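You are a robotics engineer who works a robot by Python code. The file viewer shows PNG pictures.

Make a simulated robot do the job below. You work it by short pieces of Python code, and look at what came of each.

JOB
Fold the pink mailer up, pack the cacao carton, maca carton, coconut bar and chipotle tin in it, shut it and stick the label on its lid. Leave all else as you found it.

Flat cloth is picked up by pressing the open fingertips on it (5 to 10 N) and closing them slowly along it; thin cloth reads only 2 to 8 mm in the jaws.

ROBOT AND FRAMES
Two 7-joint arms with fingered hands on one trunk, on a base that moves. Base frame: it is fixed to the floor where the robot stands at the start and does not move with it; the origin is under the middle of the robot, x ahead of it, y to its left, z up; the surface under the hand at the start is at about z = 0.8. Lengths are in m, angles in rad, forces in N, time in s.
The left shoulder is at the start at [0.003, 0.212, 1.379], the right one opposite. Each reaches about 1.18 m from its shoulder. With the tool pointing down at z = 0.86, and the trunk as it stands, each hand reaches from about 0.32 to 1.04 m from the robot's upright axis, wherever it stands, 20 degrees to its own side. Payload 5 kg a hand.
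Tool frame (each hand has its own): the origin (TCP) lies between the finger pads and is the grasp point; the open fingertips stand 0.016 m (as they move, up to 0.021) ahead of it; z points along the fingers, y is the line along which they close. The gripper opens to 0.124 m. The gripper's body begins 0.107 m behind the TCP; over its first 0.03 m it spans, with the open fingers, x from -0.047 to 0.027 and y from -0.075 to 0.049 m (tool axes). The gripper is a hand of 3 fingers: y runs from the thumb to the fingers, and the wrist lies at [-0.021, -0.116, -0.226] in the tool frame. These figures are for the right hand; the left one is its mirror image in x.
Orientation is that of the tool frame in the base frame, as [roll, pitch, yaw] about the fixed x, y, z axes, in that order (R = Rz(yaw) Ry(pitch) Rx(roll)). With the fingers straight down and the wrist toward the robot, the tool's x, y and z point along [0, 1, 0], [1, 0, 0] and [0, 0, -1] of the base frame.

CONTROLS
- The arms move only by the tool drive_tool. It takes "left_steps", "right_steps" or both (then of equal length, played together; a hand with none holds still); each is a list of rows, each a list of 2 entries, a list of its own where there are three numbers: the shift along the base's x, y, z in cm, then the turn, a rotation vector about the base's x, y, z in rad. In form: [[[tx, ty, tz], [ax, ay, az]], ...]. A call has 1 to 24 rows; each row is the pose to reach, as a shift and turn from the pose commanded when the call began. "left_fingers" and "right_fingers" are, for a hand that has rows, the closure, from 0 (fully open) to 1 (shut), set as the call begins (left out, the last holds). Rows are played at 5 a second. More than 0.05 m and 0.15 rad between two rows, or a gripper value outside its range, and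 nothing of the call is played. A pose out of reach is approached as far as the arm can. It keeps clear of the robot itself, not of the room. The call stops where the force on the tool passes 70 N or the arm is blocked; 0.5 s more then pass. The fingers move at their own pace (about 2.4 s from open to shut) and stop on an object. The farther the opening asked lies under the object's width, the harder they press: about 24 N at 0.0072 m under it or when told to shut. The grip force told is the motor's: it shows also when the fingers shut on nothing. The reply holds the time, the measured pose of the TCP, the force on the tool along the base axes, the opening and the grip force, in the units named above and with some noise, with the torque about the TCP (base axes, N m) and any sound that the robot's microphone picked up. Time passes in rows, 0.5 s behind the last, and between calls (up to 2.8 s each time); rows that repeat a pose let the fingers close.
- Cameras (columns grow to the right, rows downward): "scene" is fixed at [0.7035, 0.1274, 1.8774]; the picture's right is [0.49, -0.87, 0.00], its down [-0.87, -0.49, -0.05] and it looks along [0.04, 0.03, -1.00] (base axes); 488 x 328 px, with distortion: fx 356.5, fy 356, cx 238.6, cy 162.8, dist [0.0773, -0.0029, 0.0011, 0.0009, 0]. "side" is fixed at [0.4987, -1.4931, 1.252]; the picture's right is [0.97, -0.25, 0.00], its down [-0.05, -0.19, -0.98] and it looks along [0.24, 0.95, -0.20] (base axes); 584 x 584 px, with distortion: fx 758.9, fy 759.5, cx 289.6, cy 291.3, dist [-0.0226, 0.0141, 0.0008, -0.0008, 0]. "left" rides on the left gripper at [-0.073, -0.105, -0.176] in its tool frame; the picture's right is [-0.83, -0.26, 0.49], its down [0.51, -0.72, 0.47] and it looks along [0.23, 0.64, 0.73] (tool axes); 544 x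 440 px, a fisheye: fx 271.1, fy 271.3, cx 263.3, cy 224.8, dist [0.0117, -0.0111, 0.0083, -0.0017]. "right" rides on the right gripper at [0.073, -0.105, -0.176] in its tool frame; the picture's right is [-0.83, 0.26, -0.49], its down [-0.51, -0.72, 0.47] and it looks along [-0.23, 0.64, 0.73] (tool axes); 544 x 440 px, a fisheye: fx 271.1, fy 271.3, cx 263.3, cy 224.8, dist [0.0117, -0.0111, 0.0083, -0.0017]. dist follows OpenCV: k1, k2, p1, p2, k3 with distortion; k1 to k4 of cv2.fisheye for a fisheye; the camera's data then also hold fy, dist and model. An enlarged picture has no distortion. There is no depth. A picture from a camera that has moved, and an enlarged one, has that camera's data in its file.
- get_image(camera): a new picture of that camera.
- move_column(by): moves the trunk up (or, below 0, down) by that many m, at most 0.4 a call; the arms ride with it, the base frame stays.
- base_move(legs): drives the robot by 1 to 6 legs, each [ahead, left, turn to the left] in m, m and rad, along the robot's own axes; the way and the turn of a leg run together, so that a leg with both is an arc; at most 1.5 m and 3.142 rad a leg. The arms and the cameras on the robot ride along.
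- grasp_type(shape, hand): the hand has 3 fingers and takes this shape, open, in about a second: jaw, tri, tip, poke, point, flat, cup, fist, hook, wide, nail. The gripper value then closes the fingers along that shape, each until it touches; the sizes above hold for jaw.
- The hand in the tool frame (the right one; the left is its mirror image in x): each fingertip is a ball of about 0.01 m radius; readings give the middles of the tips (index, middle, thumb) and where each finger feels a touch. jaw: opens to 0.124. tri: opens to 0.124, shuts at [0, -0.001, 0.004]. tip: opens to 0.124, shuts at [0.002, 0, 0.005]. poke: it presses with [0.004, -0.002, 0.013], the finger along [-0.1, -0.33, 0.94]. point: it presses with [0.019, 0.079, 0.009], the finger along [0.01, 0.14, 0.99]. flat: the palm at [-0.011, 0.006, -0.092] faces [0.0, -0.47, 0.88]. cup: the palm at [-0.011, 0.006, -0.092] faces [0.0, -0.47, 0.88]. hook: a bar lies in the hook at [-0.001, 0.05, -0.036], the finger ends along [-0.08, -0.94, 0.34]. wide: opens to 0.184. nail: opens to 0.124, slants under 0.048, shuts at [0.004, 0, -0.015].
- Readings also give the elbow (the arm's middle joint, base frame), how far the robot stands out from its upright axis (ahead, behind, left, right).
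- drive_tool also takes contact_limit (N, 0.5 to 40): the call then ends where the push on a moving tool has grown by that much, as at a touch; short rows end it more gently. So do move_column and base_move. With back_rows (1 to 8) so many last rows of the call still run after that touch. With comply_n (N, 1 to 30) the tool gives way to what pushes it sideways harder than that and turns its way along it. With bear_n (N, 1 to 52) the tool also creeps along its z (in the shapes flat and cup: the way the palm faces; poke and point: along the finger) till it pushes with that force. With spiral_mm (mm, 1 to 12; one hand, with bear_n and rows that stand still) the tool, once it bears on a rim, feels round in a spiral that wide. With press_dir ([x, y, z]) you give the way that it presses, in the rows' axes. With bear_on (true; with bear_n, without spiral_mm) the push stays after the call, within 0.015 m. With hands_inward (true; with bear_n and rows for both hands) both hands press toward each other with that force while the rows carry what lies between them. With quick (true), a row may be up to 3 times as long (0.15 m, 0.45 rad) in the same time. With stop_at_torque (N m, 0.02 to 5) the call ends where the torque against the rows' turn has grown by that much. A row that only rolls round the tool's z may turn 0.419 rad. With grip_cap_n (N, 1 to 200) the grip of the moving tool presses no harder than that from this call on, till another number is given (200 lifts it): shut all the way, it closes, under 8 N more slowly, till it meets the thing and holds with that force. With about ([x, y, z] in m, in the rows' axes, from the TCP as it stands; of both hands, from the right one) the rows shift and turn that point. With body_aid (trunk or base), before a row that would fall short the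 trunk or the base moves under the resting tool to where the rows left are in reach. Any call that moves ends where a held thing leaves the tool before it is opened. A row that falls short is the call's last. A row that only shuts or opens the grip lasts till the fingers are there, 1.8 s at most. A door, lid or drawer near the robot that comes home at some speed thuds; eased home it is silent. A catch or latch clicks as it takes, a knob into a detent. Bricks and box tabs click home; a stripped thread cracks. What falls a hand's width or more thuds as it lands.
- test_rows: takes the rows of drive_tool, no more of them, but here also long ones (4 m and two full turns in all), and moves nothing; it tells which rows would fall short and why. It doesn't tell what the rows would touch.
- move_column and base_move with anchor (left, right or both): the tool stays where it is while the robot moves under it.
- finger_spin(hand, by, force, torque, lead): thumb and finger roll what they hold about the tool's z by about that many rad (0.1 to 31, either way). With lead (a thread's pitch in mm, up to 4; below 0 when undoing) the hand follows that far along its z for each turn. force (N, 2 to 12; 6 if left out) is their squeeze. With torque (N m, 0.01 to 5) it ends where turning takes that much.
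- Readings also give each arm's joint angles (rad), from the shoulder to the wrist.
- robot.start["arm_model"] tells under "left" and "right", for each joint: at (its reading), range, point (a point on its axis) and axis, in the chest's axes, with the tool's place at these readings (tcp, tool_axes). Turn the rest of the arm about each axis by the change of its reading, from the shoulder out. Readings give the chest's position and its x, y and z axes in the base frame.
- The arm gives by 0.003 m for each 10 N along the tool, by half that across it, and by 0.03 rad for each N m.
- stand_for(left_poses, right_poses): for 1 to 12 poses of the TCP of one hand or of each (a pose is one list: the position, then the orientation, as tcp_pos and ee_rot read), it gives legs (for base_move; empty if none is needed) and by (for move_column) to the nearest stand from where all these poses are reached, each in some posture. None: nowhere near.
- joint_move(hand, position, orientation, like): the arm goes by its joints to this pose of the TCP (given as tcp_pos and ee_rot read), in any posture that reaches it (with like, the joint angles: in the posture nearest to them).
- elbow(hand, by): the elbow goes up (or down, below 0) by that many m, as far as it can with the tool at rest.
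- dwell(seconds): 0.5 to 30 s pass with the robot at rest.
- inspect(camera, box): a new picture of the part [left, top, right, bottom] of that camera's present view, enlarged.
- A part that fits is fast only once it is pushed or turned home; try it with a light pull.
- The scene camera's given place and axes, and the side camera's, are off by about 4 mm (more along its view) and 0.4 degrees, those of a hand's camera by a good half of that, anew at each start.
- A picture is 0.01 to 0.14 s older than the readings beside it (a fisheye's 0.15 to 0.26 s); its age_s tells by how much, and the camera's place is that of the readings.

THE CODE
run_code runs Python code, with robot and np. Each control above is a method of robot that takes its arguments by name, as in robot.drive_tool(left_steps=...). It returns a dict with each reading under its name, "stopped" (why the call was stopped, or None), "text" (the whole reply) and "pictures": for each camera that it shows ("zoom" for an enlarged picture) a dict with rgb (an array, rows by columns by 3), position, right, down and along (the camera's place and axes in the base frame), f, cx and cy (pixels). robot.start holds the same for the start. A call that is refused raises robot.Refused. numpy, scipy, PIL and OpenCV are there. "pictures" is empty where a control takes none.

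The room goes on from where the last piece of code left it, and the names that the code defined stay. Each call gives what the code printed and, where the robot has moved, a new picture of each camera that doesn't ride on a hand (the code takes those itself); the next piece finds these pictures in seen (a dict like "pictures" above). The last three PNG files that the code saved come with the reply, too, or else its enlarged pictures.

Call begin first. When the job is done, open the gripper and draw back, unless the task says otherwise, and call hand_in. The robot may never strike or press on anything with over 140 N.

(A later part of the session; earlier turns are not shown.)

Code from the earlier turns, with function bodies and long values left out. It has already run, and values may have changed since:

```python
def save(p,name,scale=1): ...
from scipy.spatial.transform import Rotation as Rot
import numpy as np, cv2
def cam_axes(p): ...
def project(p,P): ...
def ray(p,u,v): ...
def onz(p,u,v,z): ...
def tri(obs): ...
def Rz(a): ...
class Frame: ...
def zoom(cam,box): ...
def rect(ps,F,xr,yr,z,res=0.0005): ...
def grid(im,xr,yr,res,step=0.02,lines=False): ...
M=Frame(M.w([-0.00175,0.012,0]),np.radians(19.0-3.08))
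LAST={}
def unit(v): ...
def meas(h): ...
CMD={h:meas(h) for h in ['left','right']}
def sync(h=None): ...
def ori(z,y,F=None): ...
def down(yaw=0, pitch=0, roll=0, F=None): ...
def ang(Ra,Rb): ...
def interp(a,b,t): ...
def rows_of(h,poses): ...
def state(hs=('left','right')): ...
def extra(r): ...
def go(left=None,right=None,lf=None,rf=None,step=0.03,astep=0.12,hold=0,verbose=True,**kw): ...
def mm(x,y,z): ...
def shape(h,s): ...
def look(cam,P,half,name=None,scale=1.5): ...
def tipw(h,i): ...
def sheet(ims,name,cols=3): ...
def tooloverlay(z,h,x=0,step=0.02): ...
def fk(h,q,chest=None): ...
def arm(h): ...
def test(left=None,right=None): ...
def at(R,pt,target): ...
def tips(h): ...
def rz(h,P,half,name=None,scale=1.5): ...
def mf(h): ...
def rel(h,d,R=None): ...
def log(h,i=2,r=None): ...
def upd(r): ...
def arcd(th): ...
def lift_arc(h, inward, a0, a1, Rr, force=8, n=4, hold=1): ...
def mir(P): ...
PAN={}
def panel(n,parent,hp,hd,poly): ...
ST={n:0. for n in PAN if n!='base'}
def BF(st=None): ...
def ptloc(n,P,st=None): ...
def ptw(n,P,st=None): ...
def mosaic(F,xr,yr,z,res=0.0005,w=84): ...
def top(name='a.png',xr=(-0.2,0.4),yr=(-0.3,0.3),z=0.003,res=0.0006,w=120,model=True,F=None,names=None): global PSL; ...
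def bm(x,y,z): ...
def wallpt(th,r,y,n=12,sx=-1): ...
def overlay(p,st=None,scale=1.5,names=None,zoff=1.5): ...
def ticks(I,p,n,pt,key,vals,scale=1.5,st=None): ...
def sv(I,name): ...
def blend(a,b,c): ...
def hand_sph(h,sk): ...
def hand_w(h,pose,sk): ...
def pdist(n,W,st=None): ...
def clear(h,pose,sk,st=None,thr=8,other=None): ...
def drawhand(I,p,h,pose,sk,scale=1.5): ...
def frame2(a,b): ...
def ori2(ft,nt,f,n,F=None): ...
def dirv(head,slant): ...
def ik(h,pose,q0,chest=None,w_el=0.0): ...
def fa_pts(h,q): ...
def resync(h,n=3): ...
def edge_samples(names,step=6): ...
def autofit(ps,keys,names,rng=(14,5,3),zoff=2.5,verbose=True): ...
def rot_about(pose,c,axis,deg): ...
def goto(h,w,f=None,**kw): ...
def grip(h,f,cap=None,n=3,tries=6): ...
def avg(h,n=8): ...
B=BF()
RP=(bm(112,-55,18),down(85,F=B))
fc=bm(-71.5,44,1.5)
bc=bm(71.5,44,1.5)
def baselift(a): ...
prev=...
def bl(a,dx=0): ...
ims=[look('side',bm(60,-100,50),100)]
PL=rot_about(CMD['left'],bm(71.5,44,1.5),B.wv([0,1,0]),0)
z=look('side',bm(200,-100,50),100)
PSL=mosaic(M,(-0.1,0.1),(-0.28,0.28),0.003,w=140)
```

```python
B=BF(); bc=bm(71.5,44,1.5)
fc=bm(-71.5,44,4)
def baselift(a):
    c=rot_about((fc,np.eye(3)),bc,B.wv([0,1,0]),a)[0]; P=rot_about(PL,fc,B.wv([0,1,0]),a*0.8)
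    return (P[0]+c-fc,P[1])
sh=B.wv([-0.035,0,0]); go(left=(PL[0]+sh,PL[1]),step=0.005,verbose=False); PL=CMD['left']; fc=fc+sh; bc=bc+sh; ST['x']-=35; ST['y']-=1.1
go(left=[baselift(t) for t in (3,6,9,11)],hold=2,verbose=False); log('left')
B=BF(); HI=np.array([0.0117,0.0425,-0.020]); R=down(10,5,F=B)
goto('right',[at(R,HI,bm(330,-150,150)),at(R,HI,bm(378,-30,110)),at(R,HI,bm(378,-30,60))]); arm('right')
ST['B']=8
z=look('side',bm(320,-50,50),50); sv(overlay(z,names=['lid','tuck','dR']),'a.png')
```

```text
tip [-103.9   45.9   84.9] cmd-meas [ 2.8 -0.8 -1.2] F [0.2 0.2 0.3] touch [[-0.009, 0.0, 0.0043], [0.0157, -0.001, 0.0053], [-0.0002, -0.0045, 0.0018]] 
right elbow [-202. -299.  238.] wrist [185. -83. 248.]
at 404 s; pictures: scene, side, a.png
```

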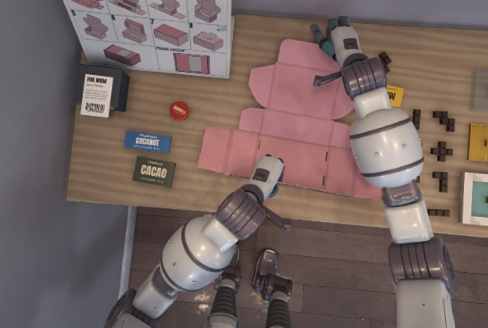

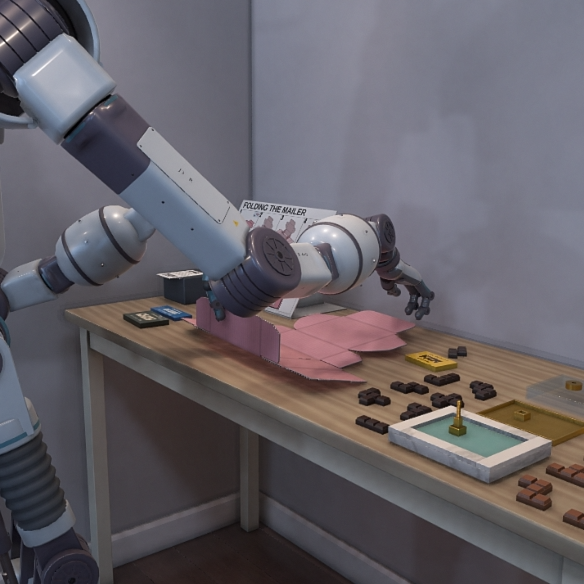

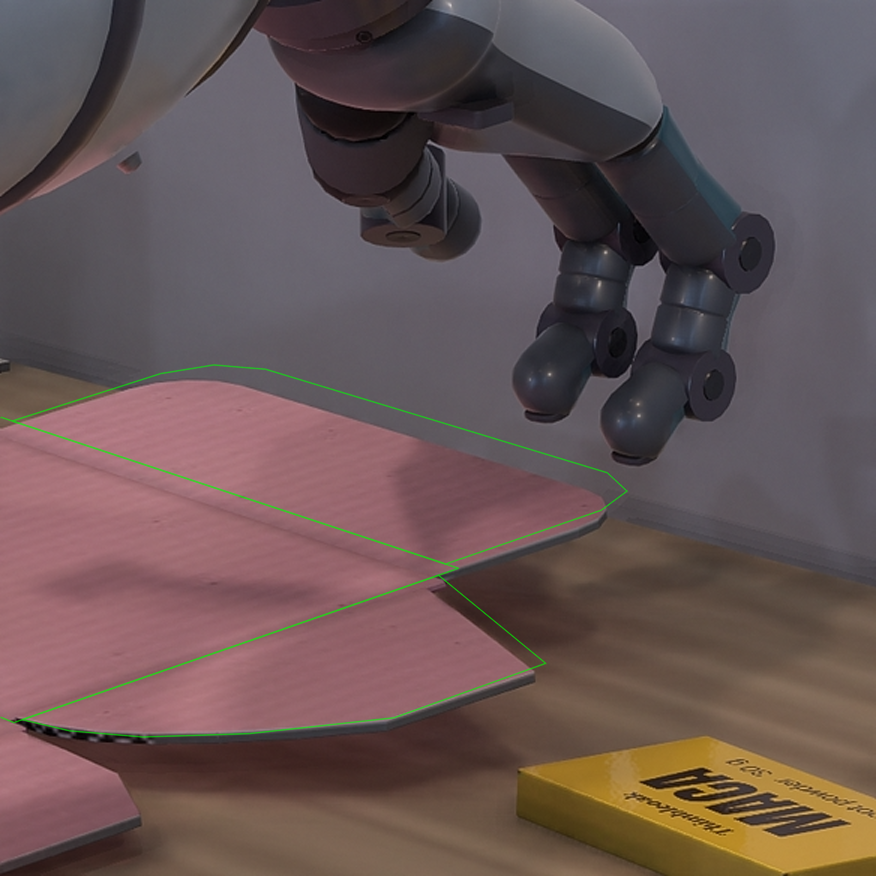

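```python
ST['x']-=3; B=BF()
goto('right',[at(R,HI,bm(376,-30,23)),at(R,HI,bm(341,-30,23))],step=0.01); tips('right')
ims=[look('side',bm(320,-50,50),50)]
resync('left'); go(left=rel('left',[0,0,-12]),step=0.004,verbose=False); log('left'); log('right',0)
grip('left',0.6)
ims.append(look('side',bm(320,-50,50),50))
go(left=rel('left',[0,10,90]),verbose=False)
LP=(bm(215,55,120),down(-70,F=B))
test(left=[(bm(20,120,200),down(-45,F=B)),LP,(bm(215,55,18),LP[1])])
print(clear('left',(bm(215,55,18),LP[1]),'jaw1',other=('right',meas('right'),'hook')),clear('left',(bm(215,55,60),LP[1]),'jaw1',other=('right',meas('right'),'hook')))
ims.append(look('side',bm(140,-50,50),130))
sheet(ims,'a.png')
```

```text
right tips M [[309.2, -16.3, 23.2], [320.3, -41.1, 15.6], [315.3, 36.1, 55.8]]
tip [-104.3   47.7   72.6] cmd-meas [1.4 0.3 1.9] F [-3.4  0.4  1.6] touch [[-0.0094, 0.0008, 0.0038], [0.0159, -0.0022, 0.0028], [0.0012, -0.0042, 0.0048]] 
tip [310.2 -15.6  23.8] cmd-meas [ 0.2 -0.1 -0.5] F [ 3.1 -1.5 -0.1] touch [[0.0152, 0.0537, -0.0336], None, None] 
left grip 0.0481 0.0 [[-0.0079, 0.0335, 0.005], [0.0159, 0.0337, 0.0046], [-0.0001, -0.036, 0.0039]] [None, None, [-0.0005, -0.0249, 0.0026]]
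every row is in reach
left fingertips at the last pose, as now bent (base frame): [[1.026, 0.101, 0.811], [1.045, 0.116, 0.811], [0.99, 0.161, 0.813]]
['lid:t3 -11', 'table:i3 4', 'HAND palm-cam 28'] ['HAND palm-cam 13']
at 414 s; pictures: scene, side, a.png
```

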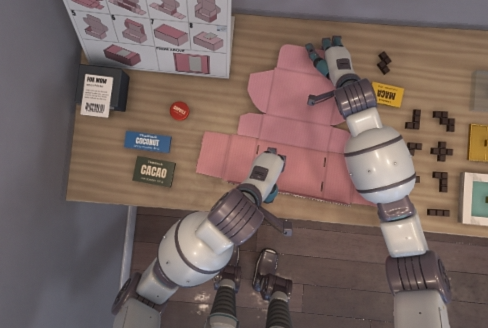

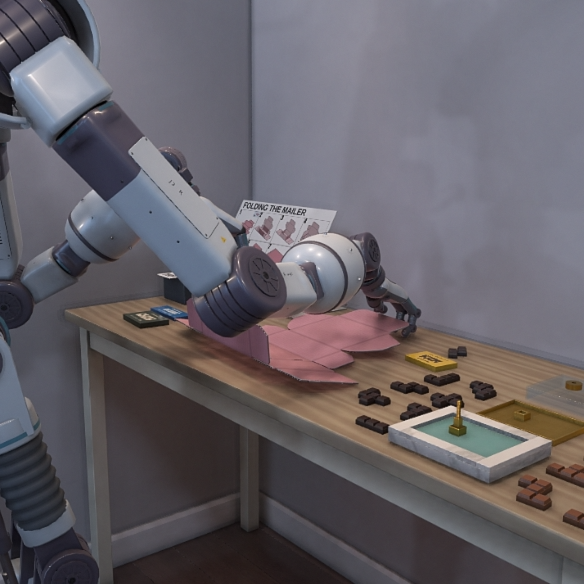

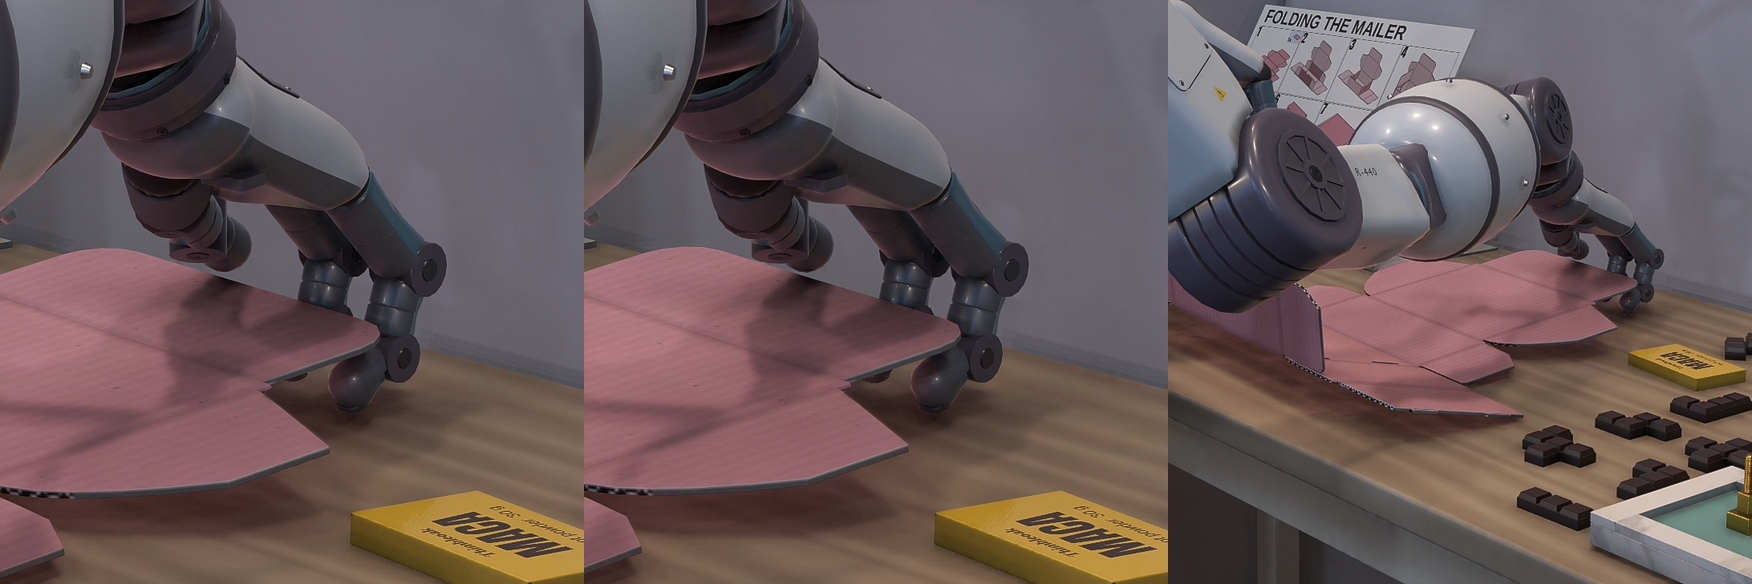

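```python
ST['rock']=10.
def ptloc(n,P,st=None):
    st=st or ST
    P=np.atleast_2d(np.array(P,float))
    if P.shape[1]==2: P=np.c_[P,np.full(len(P),1.5)]
    while PAN[n]['parent']:
        a=PAN[n]; hp=np.array([*a['hp'],1.5]); ax=np.cross([*a['hd'],0],[0,0,1])
        P=(P-hp)@Rot.from_rotvec(ax*np.radians(st[n])).as_matrix().T+hp; n=a['parent']
    if st.get('rock'):
        hp=np.array([71.5,0,1.5]); P=(P-hp)@Rot.from_rotvec([0,np.radians(st['rock']),0]).as_matrix().T+hp
    return P
ST.update(B=19,x=ST['x']-8,F=80)
PSL=mosaic(M,(-0.12,0.35),(-0.28,0.28),0.003,w=140)
ZS=[look('side',bm(0,-200,10),50),look('side',bm(220,-130,30),50)]
autofit(PSL+ZS,['x','y','yaw','rock','B'],['IL','IR','SL','SR','dL','eBL','dR','eBR','tuck'])
top('b.png',w=140)
z=look('side',bm(140,-100,50),130); sv(overlay(z),'a.png')
```

```text
fit {'x': -44.98, 'y': 9.42, 'yaw': 2.65, 'rock': 7.7, 'B': 15.37} n 324 med 1.04
at 414 s; pictures: b.png, a.png
```

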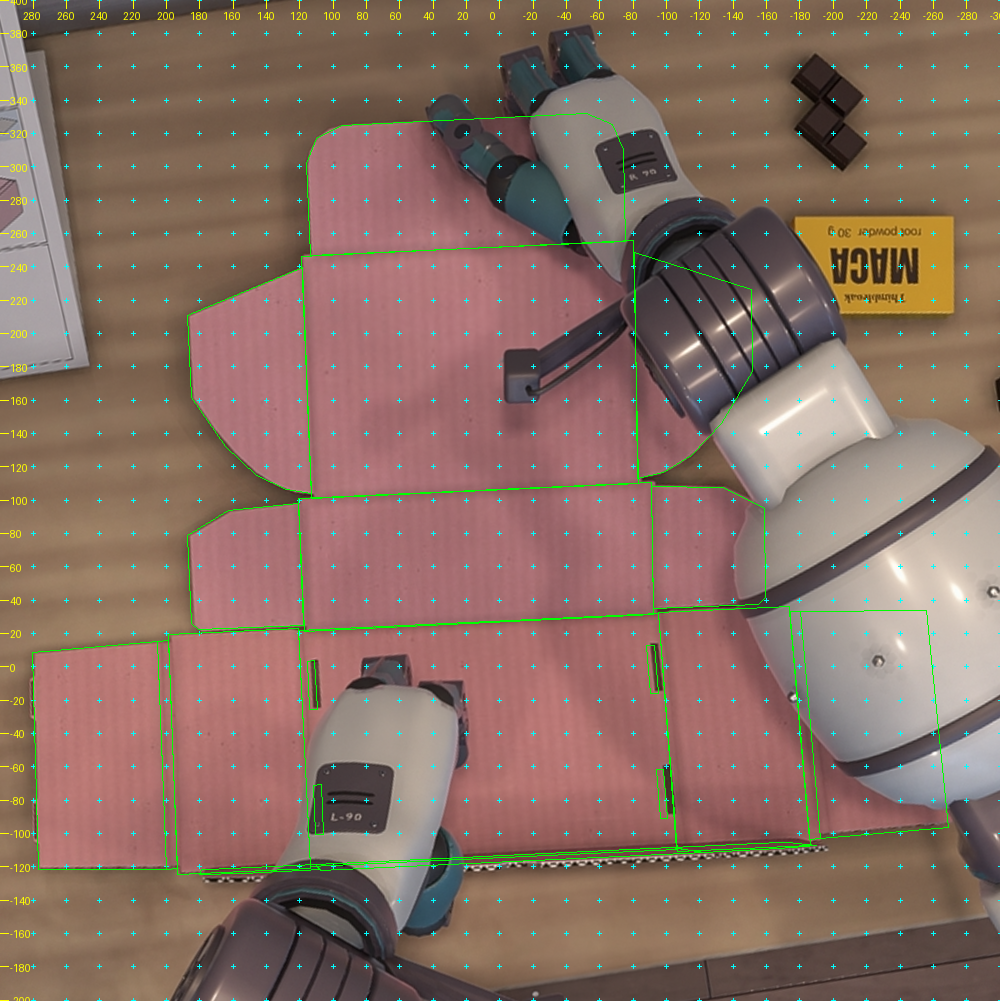

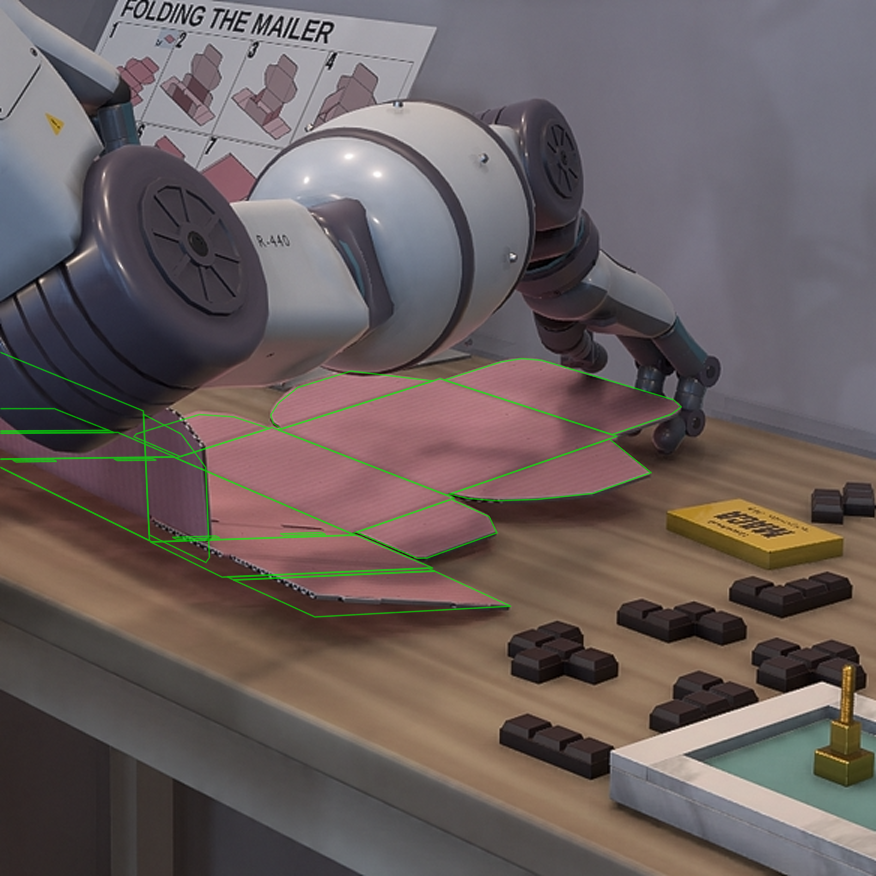

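```python
ST.update(rock=12,B=19.7); B=BF()
grip('left',1.0,cap=200)
LR=down(-75,F=B)
goto('left',[(bm(20,130,200),down(-45,F=B)),(bm(215,72,130),LR),(bm(215,70,55),LR)]); arm('left')
r=go(left=(bm(215,70,28),LR),step=0.003,contact_limit=2,verbose=False); log('left'); resync('right'); log('right',0)
ims=[look('side',bm(320,-50,40),40)]
for dz,dx in [(-4,0),(-4,-1.5),(-4,-2.5),(-4,-3)]:
    if M.l(CMD['left'][0])[2]<0.0205: dz=0
    go(left=rel('left',[0,0,dz]),right=rel('right',[dx,0,0]),hold=2,verbose=False); log('left'); log('right',0)
    ims.append(look('side',bm(320,-50,40),40))
sheet(ims,'a.png')
```

```text
left grip 0.0 24.0 [[-0.0078, 0.0055, 0.0059], [0.0152, 0.0018, 0.0029], [0.0021, -0.0052, 0.002]] None
left elbow [-255.  370.  217.] wrist [152. 206. 279.]
tip [167.6  95.4  31.4] cmd-meas [0. 0. 0.] F [-0.6  0.2  0.8] touch None stopped in row 9 (left hand): the force on the tool changed by as much as was asked; the commanded pose now lies on the row's line, as far along as the tool got
tip [308.1 -16.1  21.7] cmd-meas [ 0. -0.  0.] F [ 0.4 -0.3 -0.2] touch None 
tip [168.6  96.2  27.7] cmd-meas [-1.1 -0.2 -0.8] F [ 0.2 -0.   2.1] touch None 
tip [310.9 -16.3  25.4] cmd-meas [-1.6 -0.2 -3. ] F [ 0.   0.1 -1.2] touch [[0.0135, 0.0477, -0.0314], None, None] 
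tip [169.3  95.1  24.3] cmd-meas [-1.7  0.9 -1.4] F [-0.1 -0.5  3.2] touch None 
tip [309.8 -17.5  27.1] cmd-meas [-2.3  1.6 -4.8] F [ 0.3  0.  -1.6] touch [[0.0129, 0.0494, -0.0312], None, None] 
tip [168.6  95.9  21.1] cmd-meas [-1.1  0.1 -2.2] F [ 0.2 -0.2  5.6] touch None 
tip [308.9 -15.3  25.4] cmd-meas [-3.1  0.3 -4.3] F [ 1.1 -1.  -2.1] touch [[0.0127, 0.0499, -0.0295], None, None] 
tip [169.   95.4  19.2] cmd-meas [-1.5  0.5 -4.3] F [-0.4 -0.1  8.4] touch None 
tip [303.7 -17.   25.7] cmd-meas [-1.4  1.5 -4.2] F [ 2.3 -1.1 -2.5] touch [[0.0132, 0.048, -0.0301], None, None]
at 432 s; pictures: scene, side, a.png
```

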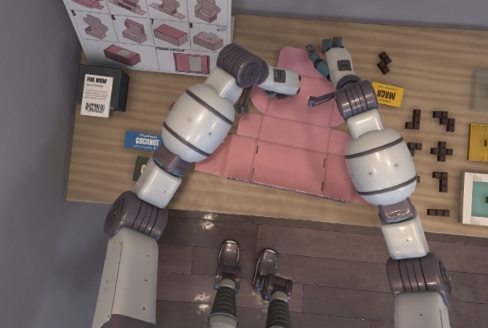

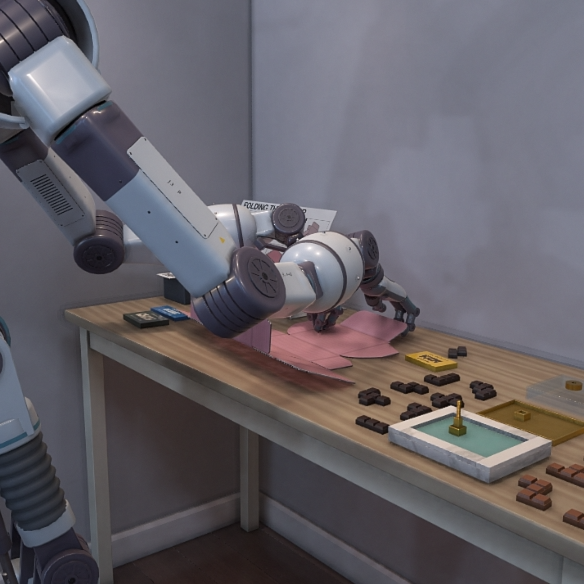

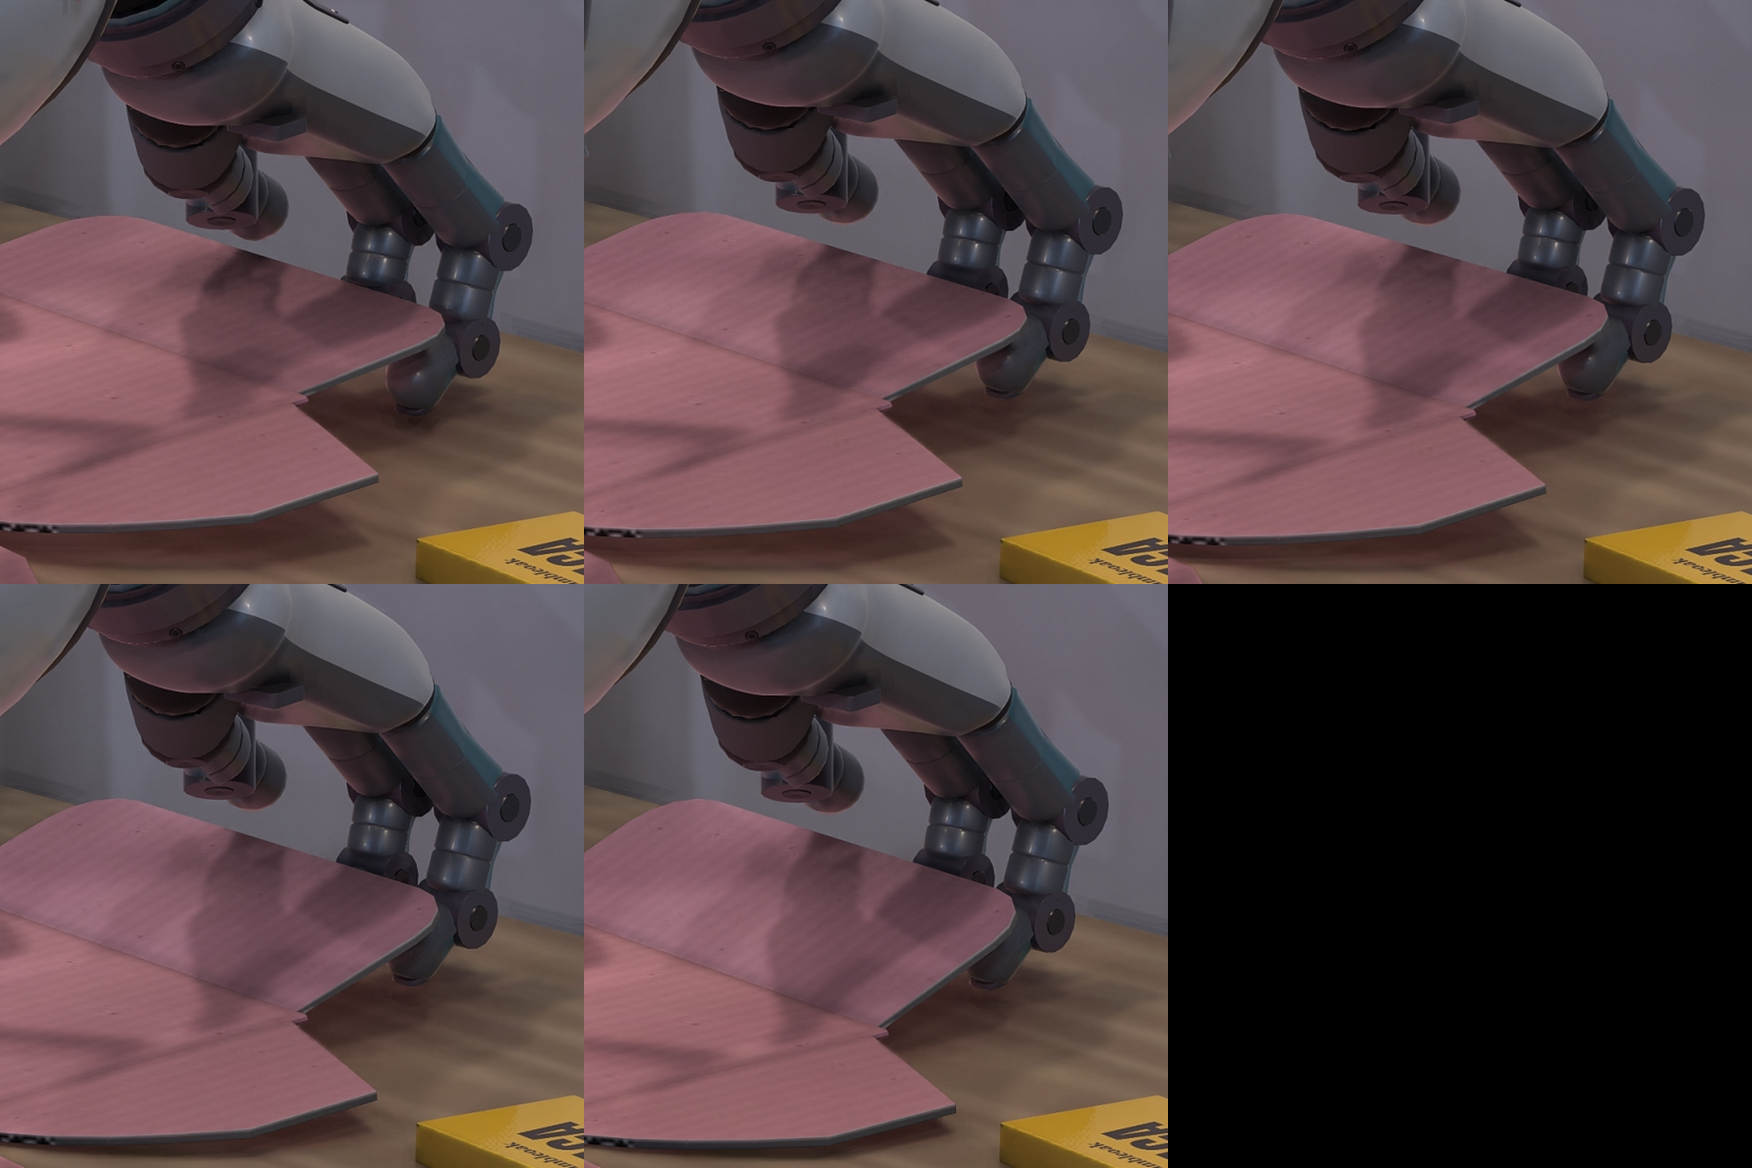

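```python
go(right=rel('right',[-2,0,0]),verbose=False); resync('right')
r=go(left=(None,None),hold=8,bear_n=22,bear_on=True,verbose=False); tips('left')
go(right=(None,None),hold=1,verbose=False); log('right',0)
ST.update(rock=19,B=19)
def tk(a,r,n=11.5,y=-25): t=np.radians(a); return bm(291+r*np.cos(t)+n*np.sin(t),y,1.5+r*np.sin(t)-n*np.cos(t))
print(B.l(tipw('right',0))*1000)
ims=[]
for seg in [[(42,61),(49,60),(56,59)],[(63,58),(70,58),(77,58)],[(83,58),(89,58)]]:
    go(right=[at(R,HI,tk(a,r)) for a,r in seg],step=0.005,hold=2,verbose=False); log('right',0); ST['tuck']=seg[-1][0]
    z=look('side',bm(300,-60,40),40); ims.append(overlay(z,scale=1,names=['lid','tuck']))
sheet(ims,'a.png')
```

```text
left tips M [[162.5, 81.7, 14.3], [183.6, 91.3, 16.0], [168.9, 94.5, 16.4]]
tip [301.  -15.5  25. ] cmd-meas [ 2.6 -1.   0.5] F [ 0.5 -0.7 -4.5] touch [[0.0136, 0.0389, -0.0259], None, None] 
[344.4304 -40.8962  24.9919]
tip [286.3   0.3  45.2] cmd-meas [ 2.9 -1.1 -1.3] F [ 2.6 -1.2 -2.6] touch [[0.0128, 0.0361, -0.0246], None, None] 
tip [269.1   1.6  57.6] cmd-meas [ 1.4 -2.2 -2. ] F [ 3.  -0.8 -1.8] touch [[0.013, 0.0353, -0.0213], None, None] 
tip [256.8   1.6  62.1] cmd-meas [ 2.  -2.6 -2.6] F [ 2.7 -0.3 -1.9] touch [[0.0127, 0.034, -0.0211], None, None]
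at 442 s; pictures: scene, side, a.png
```

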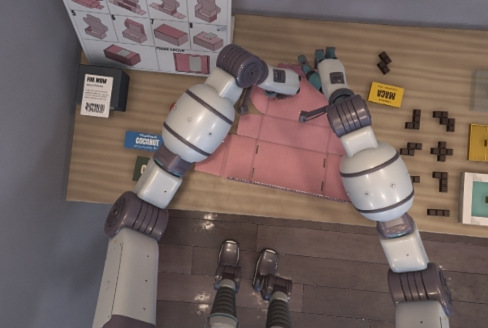

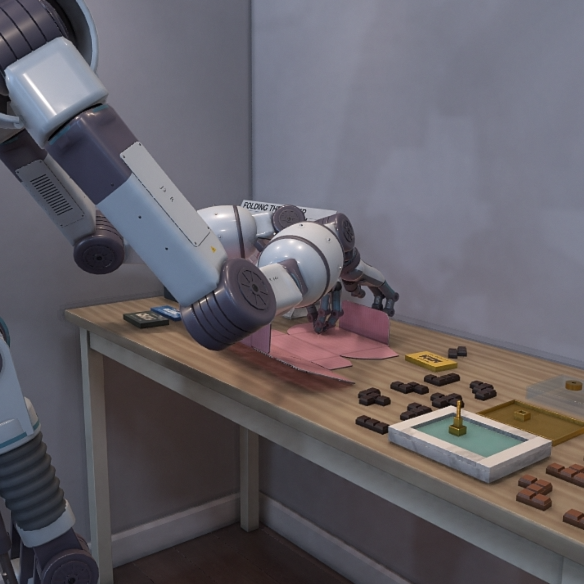

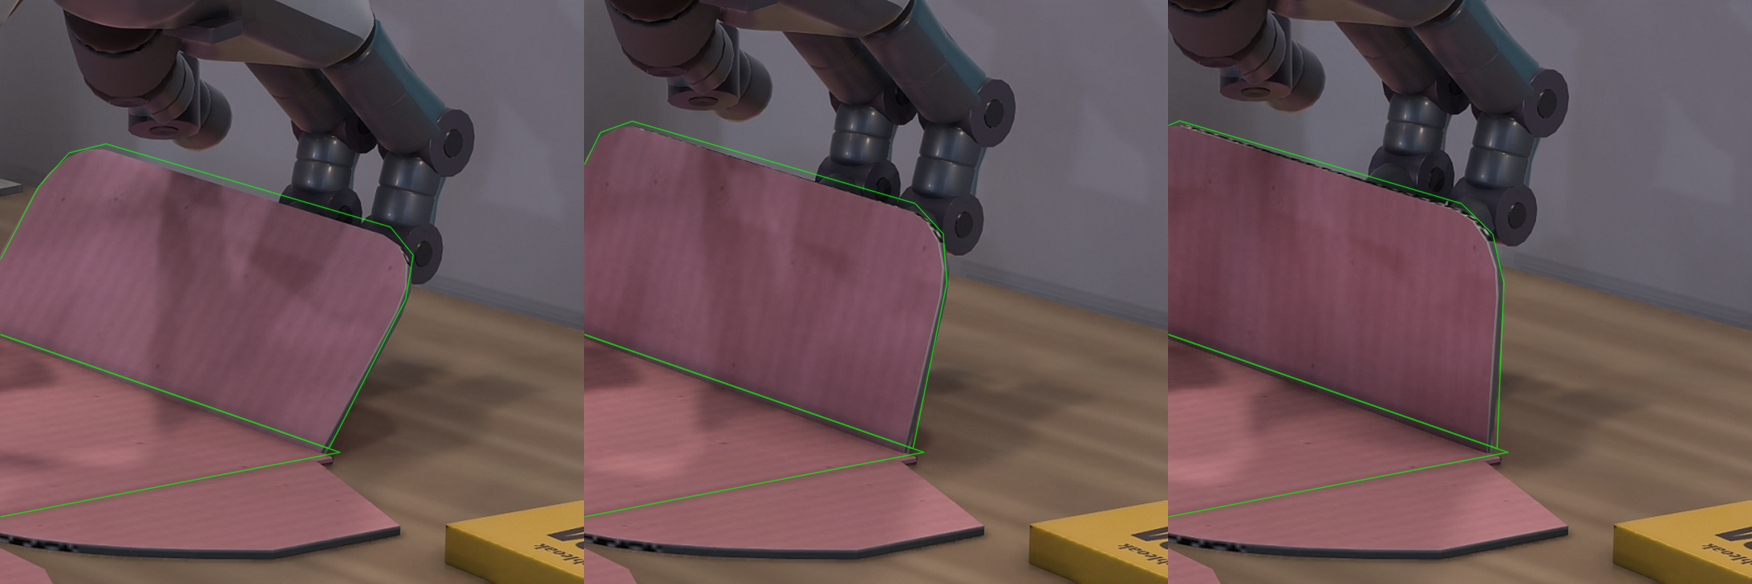

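```python
go(right=[at(R,HI,tk(a,r)) for a,r in [(78,58),(66,59),(55,61),(48,70)]]+[at(R,HI,bm(360,-25,70)),at(R,HI,bm(360,-35,150))],step=0.008,verbose=False)
goto('right',[(mm(250,-230,200),down(35))])
go(left=rel('left',[0,0,70]),step=0.004,verbose=False)
goto('left',[(bm(180,110,190),LR),(mm(-60,300,200),down(-20))])
ST.update(rock=0,B=19,tuck=60,F=78)
PSL=mosaic(M,(-0.13,0.33),(-0.28,0.29),0.003,w=140)
autofit(PSL,['x','y','yaw'],['IL','IR','SL','SR'])
top('b.png',w=140)
z=look('side',bm(120,-100,50),130); sv(overlay(z),'a.png')
```

```text
fit {'x': -47.19, 'y': 13.11, 'yaw': 2.13} n 106 med 0.43
at 462 s; pictures: scene, side, b.png, a.png
```

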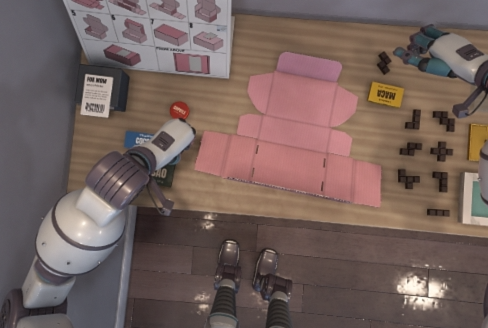

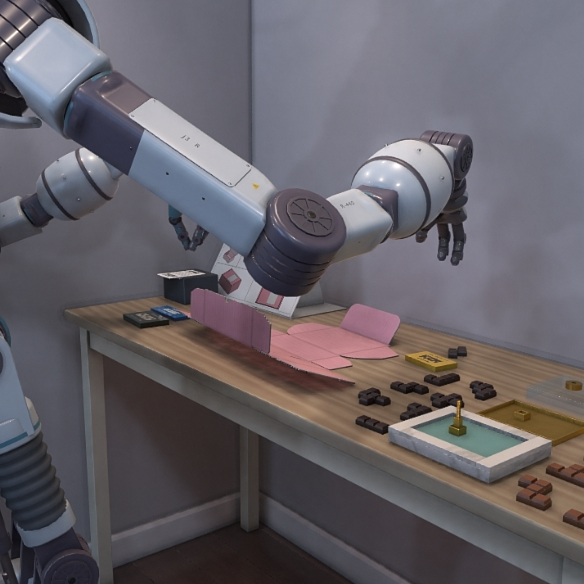

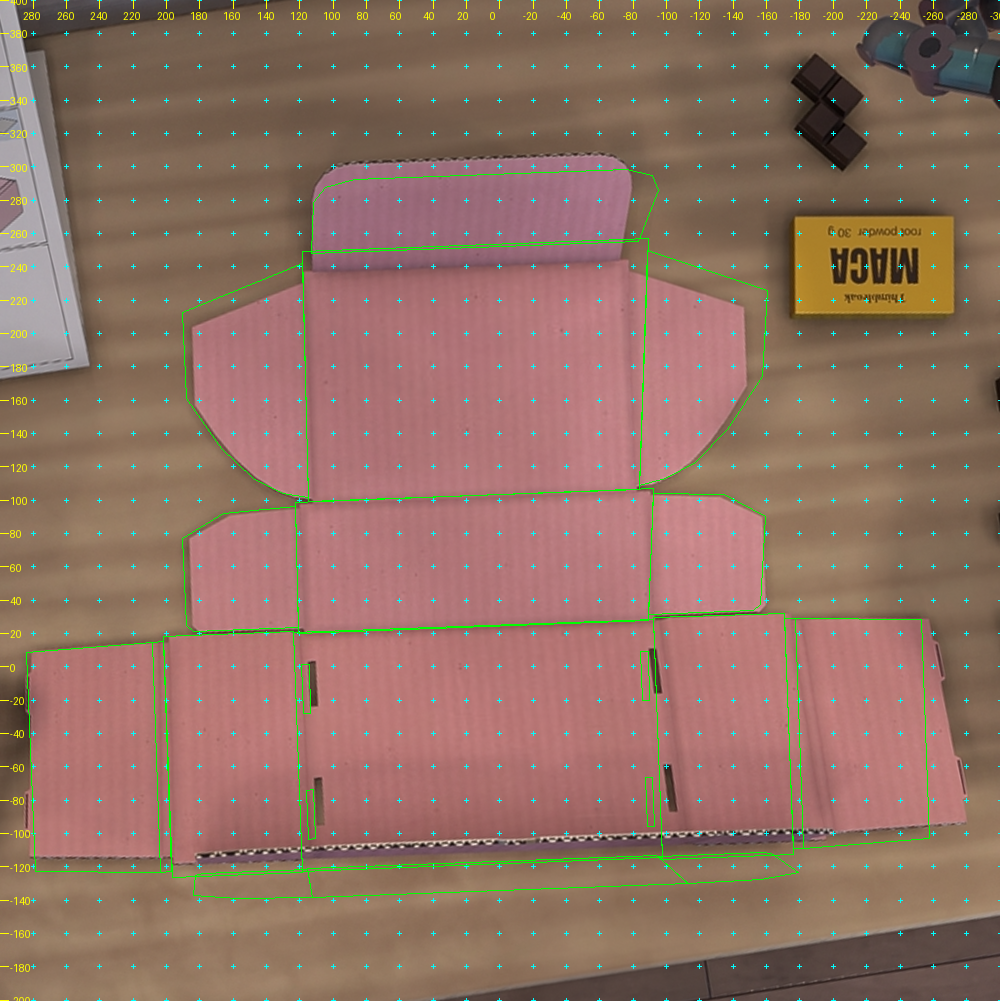

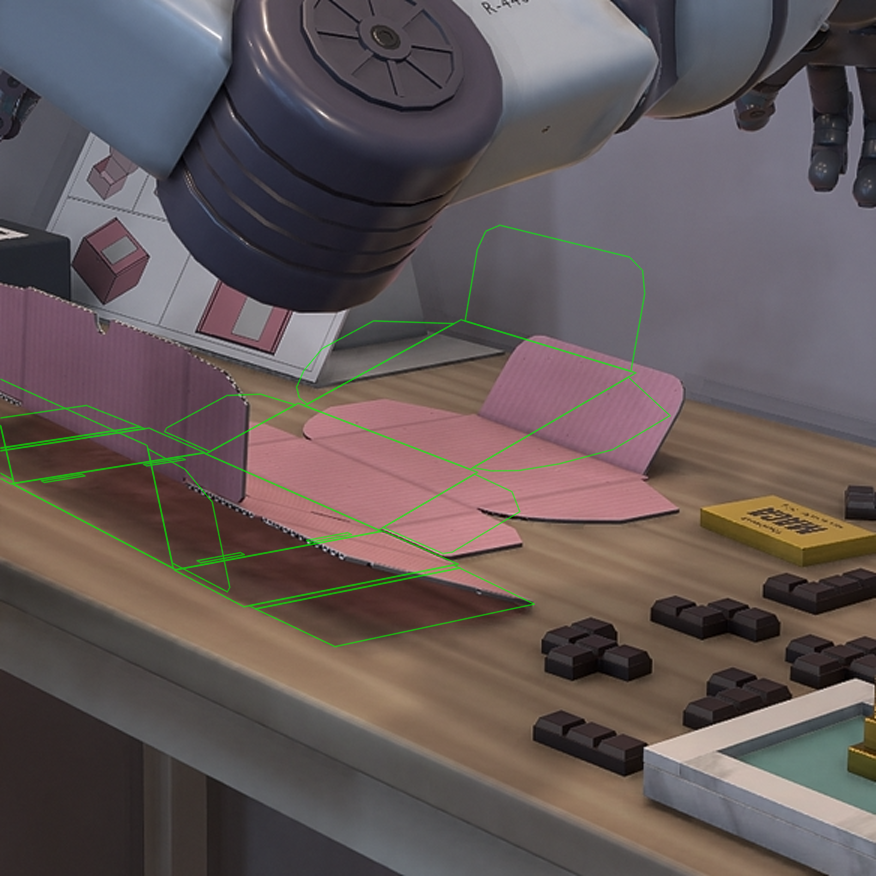

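```python
ST.update(rock=20,B=20,tuck=58,F=76)
autofit(PSL,['x','y','yaw'],['dL','dR','eBL','eBR','IL','IR'])
B=BF(); LR=down(-90,2,F=B)
grip('left',0.0)
goto('left',[(bm(-5,150,190),down(-70,F=B)),(bm(-5,135,110),LR),(bm(-5,135,55),LR)]); arm('left')
r=go(left=(bm(-10,135,10),LR),step=0.003,contact_limit=6,verbose=False); tips('left')
r=go(left=(None,None),hold=8,bear_n=24,bear_on=True); tips('left')
ST.update(rock=0)
PSL=mosaic(M,(-0.13,0.33),(-0.28,0.29),0.003,w=140)
autofit(PSL,['x','y','yaw'],['IL','IR','SR'])
zs=[look('side',bm(220,-100,70),60)]
autofit(PSL+zs,['B'],['dL','dR','eBL','eBR'])
top('b.png',w=140)
z=look('side',bm(120,-100,50),130); sv(overlay(z),'a.png')
```

```text
fit {'x': -47.49, 'y': 10.06, 'yaw': 2.12} n 223 med 0.29
left grip 0.1182 0.1 [[-0.0087, 0.0709, 0.0043], [0.016, 0.0717, 0.005], [0.0001, -0.0729, 0.0018]] None
left elbow [-416.  491.  202.] wrist [-40. 269. 278.]
left tips M [[-66.4, 72.7, 15.4], [-41.7, 72.8, 14.7], [-63.0, 215.8, 13.1]]
  > left_mean force: [-1.83, 1.65, 20.43]
  > left_still pressing with: 24
  > left_touch: [-, [0.0118, 0.075, 0.0156], [-0.0047, -0.0811, 0.0108]]
  > right_mean force: [0.13, 0.01, 0.05]
left M [-60.2 143.9  16. ] err [0. 0. 0.] 0.000 F [-2.8  2.3 23.5] w 0.1139 g 0.1 q [ 0.3   0.63 -0.47  1.89  1.21 -1.34 -0.99]
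left tips M [[-66.3, 72.7, 14.1], [-42.3, 73.1, 14.0], [-63.1, 216.8, 11.7]]
fit {'x': -48.53, 'y': 13.88, 'yaw': 2.25} n 100 med 0.2
fit {'B': 20.42} n 116 med 2.0
at 494 s; pictures: scene, side, b.png, a.png
```

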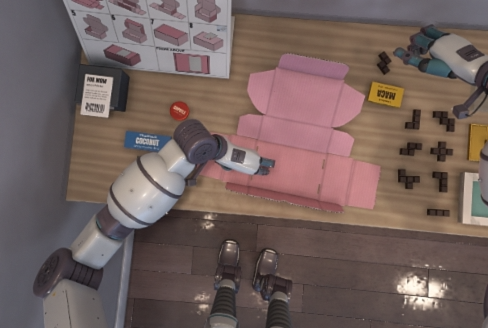

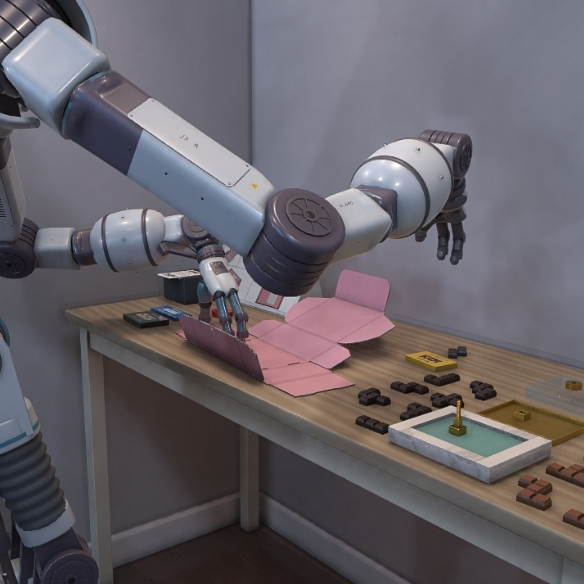

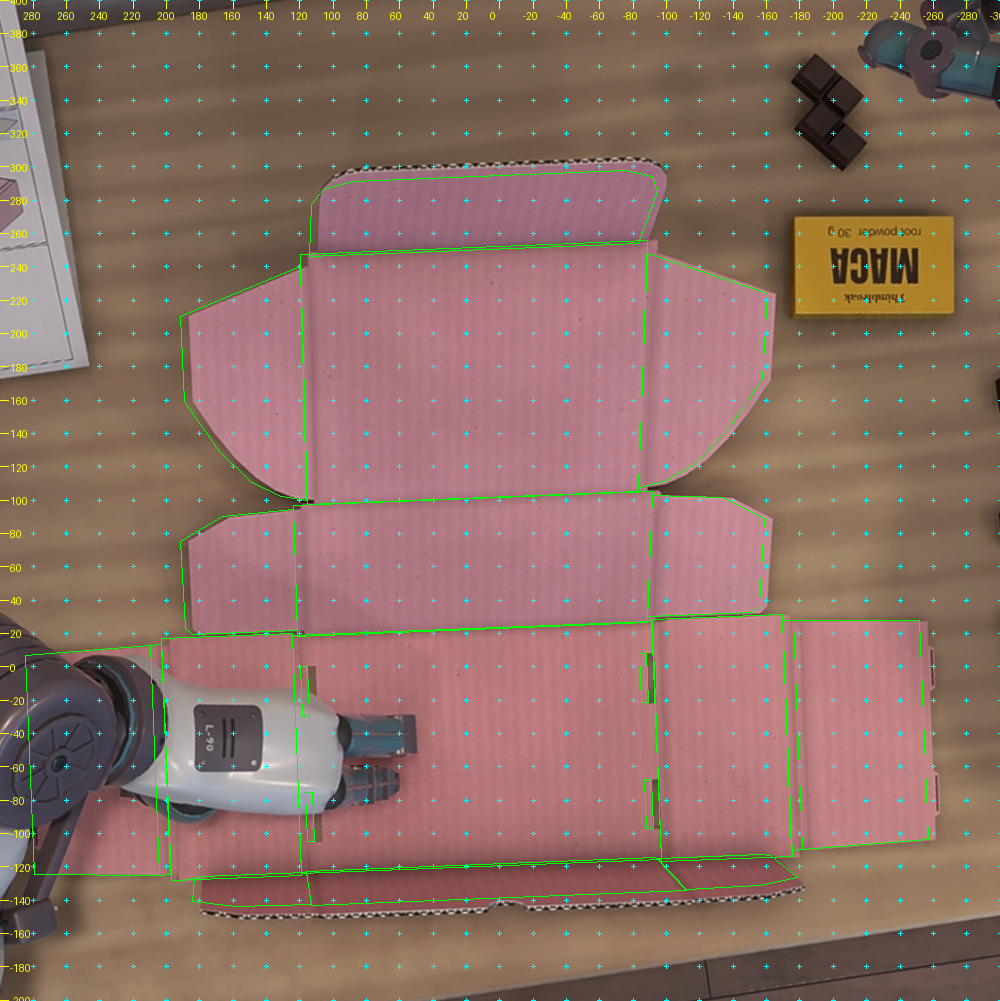

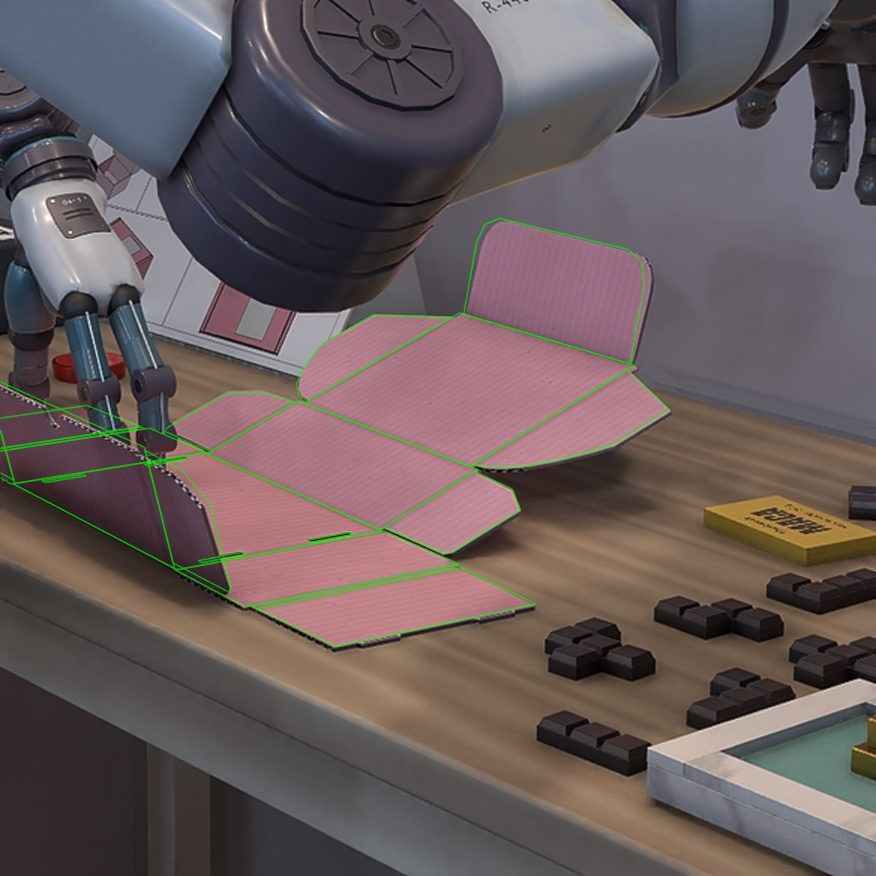

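```python
_es=edge_samples
def edge_samples(names,step=6):
    return [s for s in _es(names,step) if not (s[0] in('IL','IR') and abs(s[1][1])>266 and 19<abs(s[1][0])<56)]
ST.update(y=9.5,F=71,tuck=55)
autofit(PSL,['x','y','yaw','B'],['IL','IR','SR','dL','dR','eBL','eBR'])
B=BF(); shape('right','jaw'); grip('right',0.55)
def lidpose(b,l,tk_,lag,y=-35,r=15):
    s=dict(ST,B=b,lid=l,tuck=tk_); p=ptw('tuck',(288.5+r,y),s)[0]; Rr=down(0,b+l+tk_-90+lag,0,F=B)
    return (p-Rr@np.array([0,0,0.004]),Rr),s
plan=[(20.4,0,55,6),(28,10,55,3),(40,16,55,-2),(52,17,54,-7),(64,17,52,-12),(76,17,50,-16),(86,17,48,-18)]
q=np.array(LAST['right_joint angles'])
for a in plan:
    P,s=lidpose(*a); q,ep,er,el,wr=ik('right',P,q); print(a,(B.l(P[0])*1000).round(),q.round(2),round(ep,1),el.round(),wr.round(),clear('right',P,'jaw1',s,other=('left',meas('left'),'jaw0')))
P,s=lidpose(*plan[0]); test(right=[(P[0]+[0,0,0.1],P[1])]+[lidpose(*a)[0] for a in plan])
```

```text
fit {'x': -48.07, 'y': 9.86, 'yaw': 2.2, 'B': 21.67} n 190 med 0.37
  > left_still pressing with: 24
  > left_touch: [-, [0.013, 0.0745, 0.0151], [-0.0052, -0.0796, 0.0113]]
right jaw [[0.0075, 0.0711, 0.0038], [-0.0162, 0.0697, 0.005], [0.0099, -0.0663, 0.0038]] 0.1167
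right grip 0.0551 0.1 [[0.0089, 0.0368, 0.0043], [-0.0151, 0.0382, 0.0053], [0.0003, -0.0391, 0.0038]] None
(20.4, 0, 55, 6) [279. -35.  96.] [ 0.84  0.24 -0.73  1.42  0.35 -1.44  0.62] 0.0 [-197. -296.  246.] [152. -39. 336.] ['lid:t3 5', 'tuck:m3 -5']
(28, 10, 55, 3) [249. -35. 143.] [ 0.73  0.32 -0.74  1.72  0.17 -1.39  0.73] 0.0 [-240. -335.  220.] [ 64. -42. 355.] ['lid:m3 5', 'tuck:m3 -5']
(40, 16, 55, -2) [202. -35. 185.] [ 0.62  0.39 -0.76  1.96 -0.04 -1.34  0.82] 0.0 [-287. -366.  198.] [-27. -46. 360.] ['lid:m3 5', 'tuck:m3 -5']
(52, 17, 54, -7) [159. -35. 209.] [ 0.55  0.43 -0.77  2.11 -0.18 -1.33  0.87] 0.0 [-320. -383.  186.] [-89. -48. 361.] ['lid:m3 4', 'tuck:m3 -5']
(64, 17, 52, -12) [115. -35. 223.] [ 0.47  0.46 -0.8   2.23 -0.31 -1.33  0.91] 0.0 [-354. -397.  176.] [-146.  -50.  357.] ['lid:m3 4', 'tuck:m3 -5']
(76, 17, 50, -16) [ 69. -35. 228.] [ 0.37  0.5  -0.84  2.32 -0.5  -1.29  0.97] 0.0 [-398. -413.  167.] [-205.  -53.  339.] ['lid:m3 4', 'tuck:m3 -5']
(86, 17, 48, -18) [ 30. -35. 225.] [ 0.27  0.54 -0.89  2.37 -0.71 -1.23  1.05] 0.0 [-442. -427.  163.] [-254.  -54.  311.] ['lid:i3 3', 'tuck:m3 -5']
every row is in reach
right fingertips at the last pose, as now bent (base frame): [[0.873, 0.01, 1.049], [0.881, -0.012, 1.05], [0.822, -0.015, 0.998]]
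at 504 s; pictures: scene, side
```

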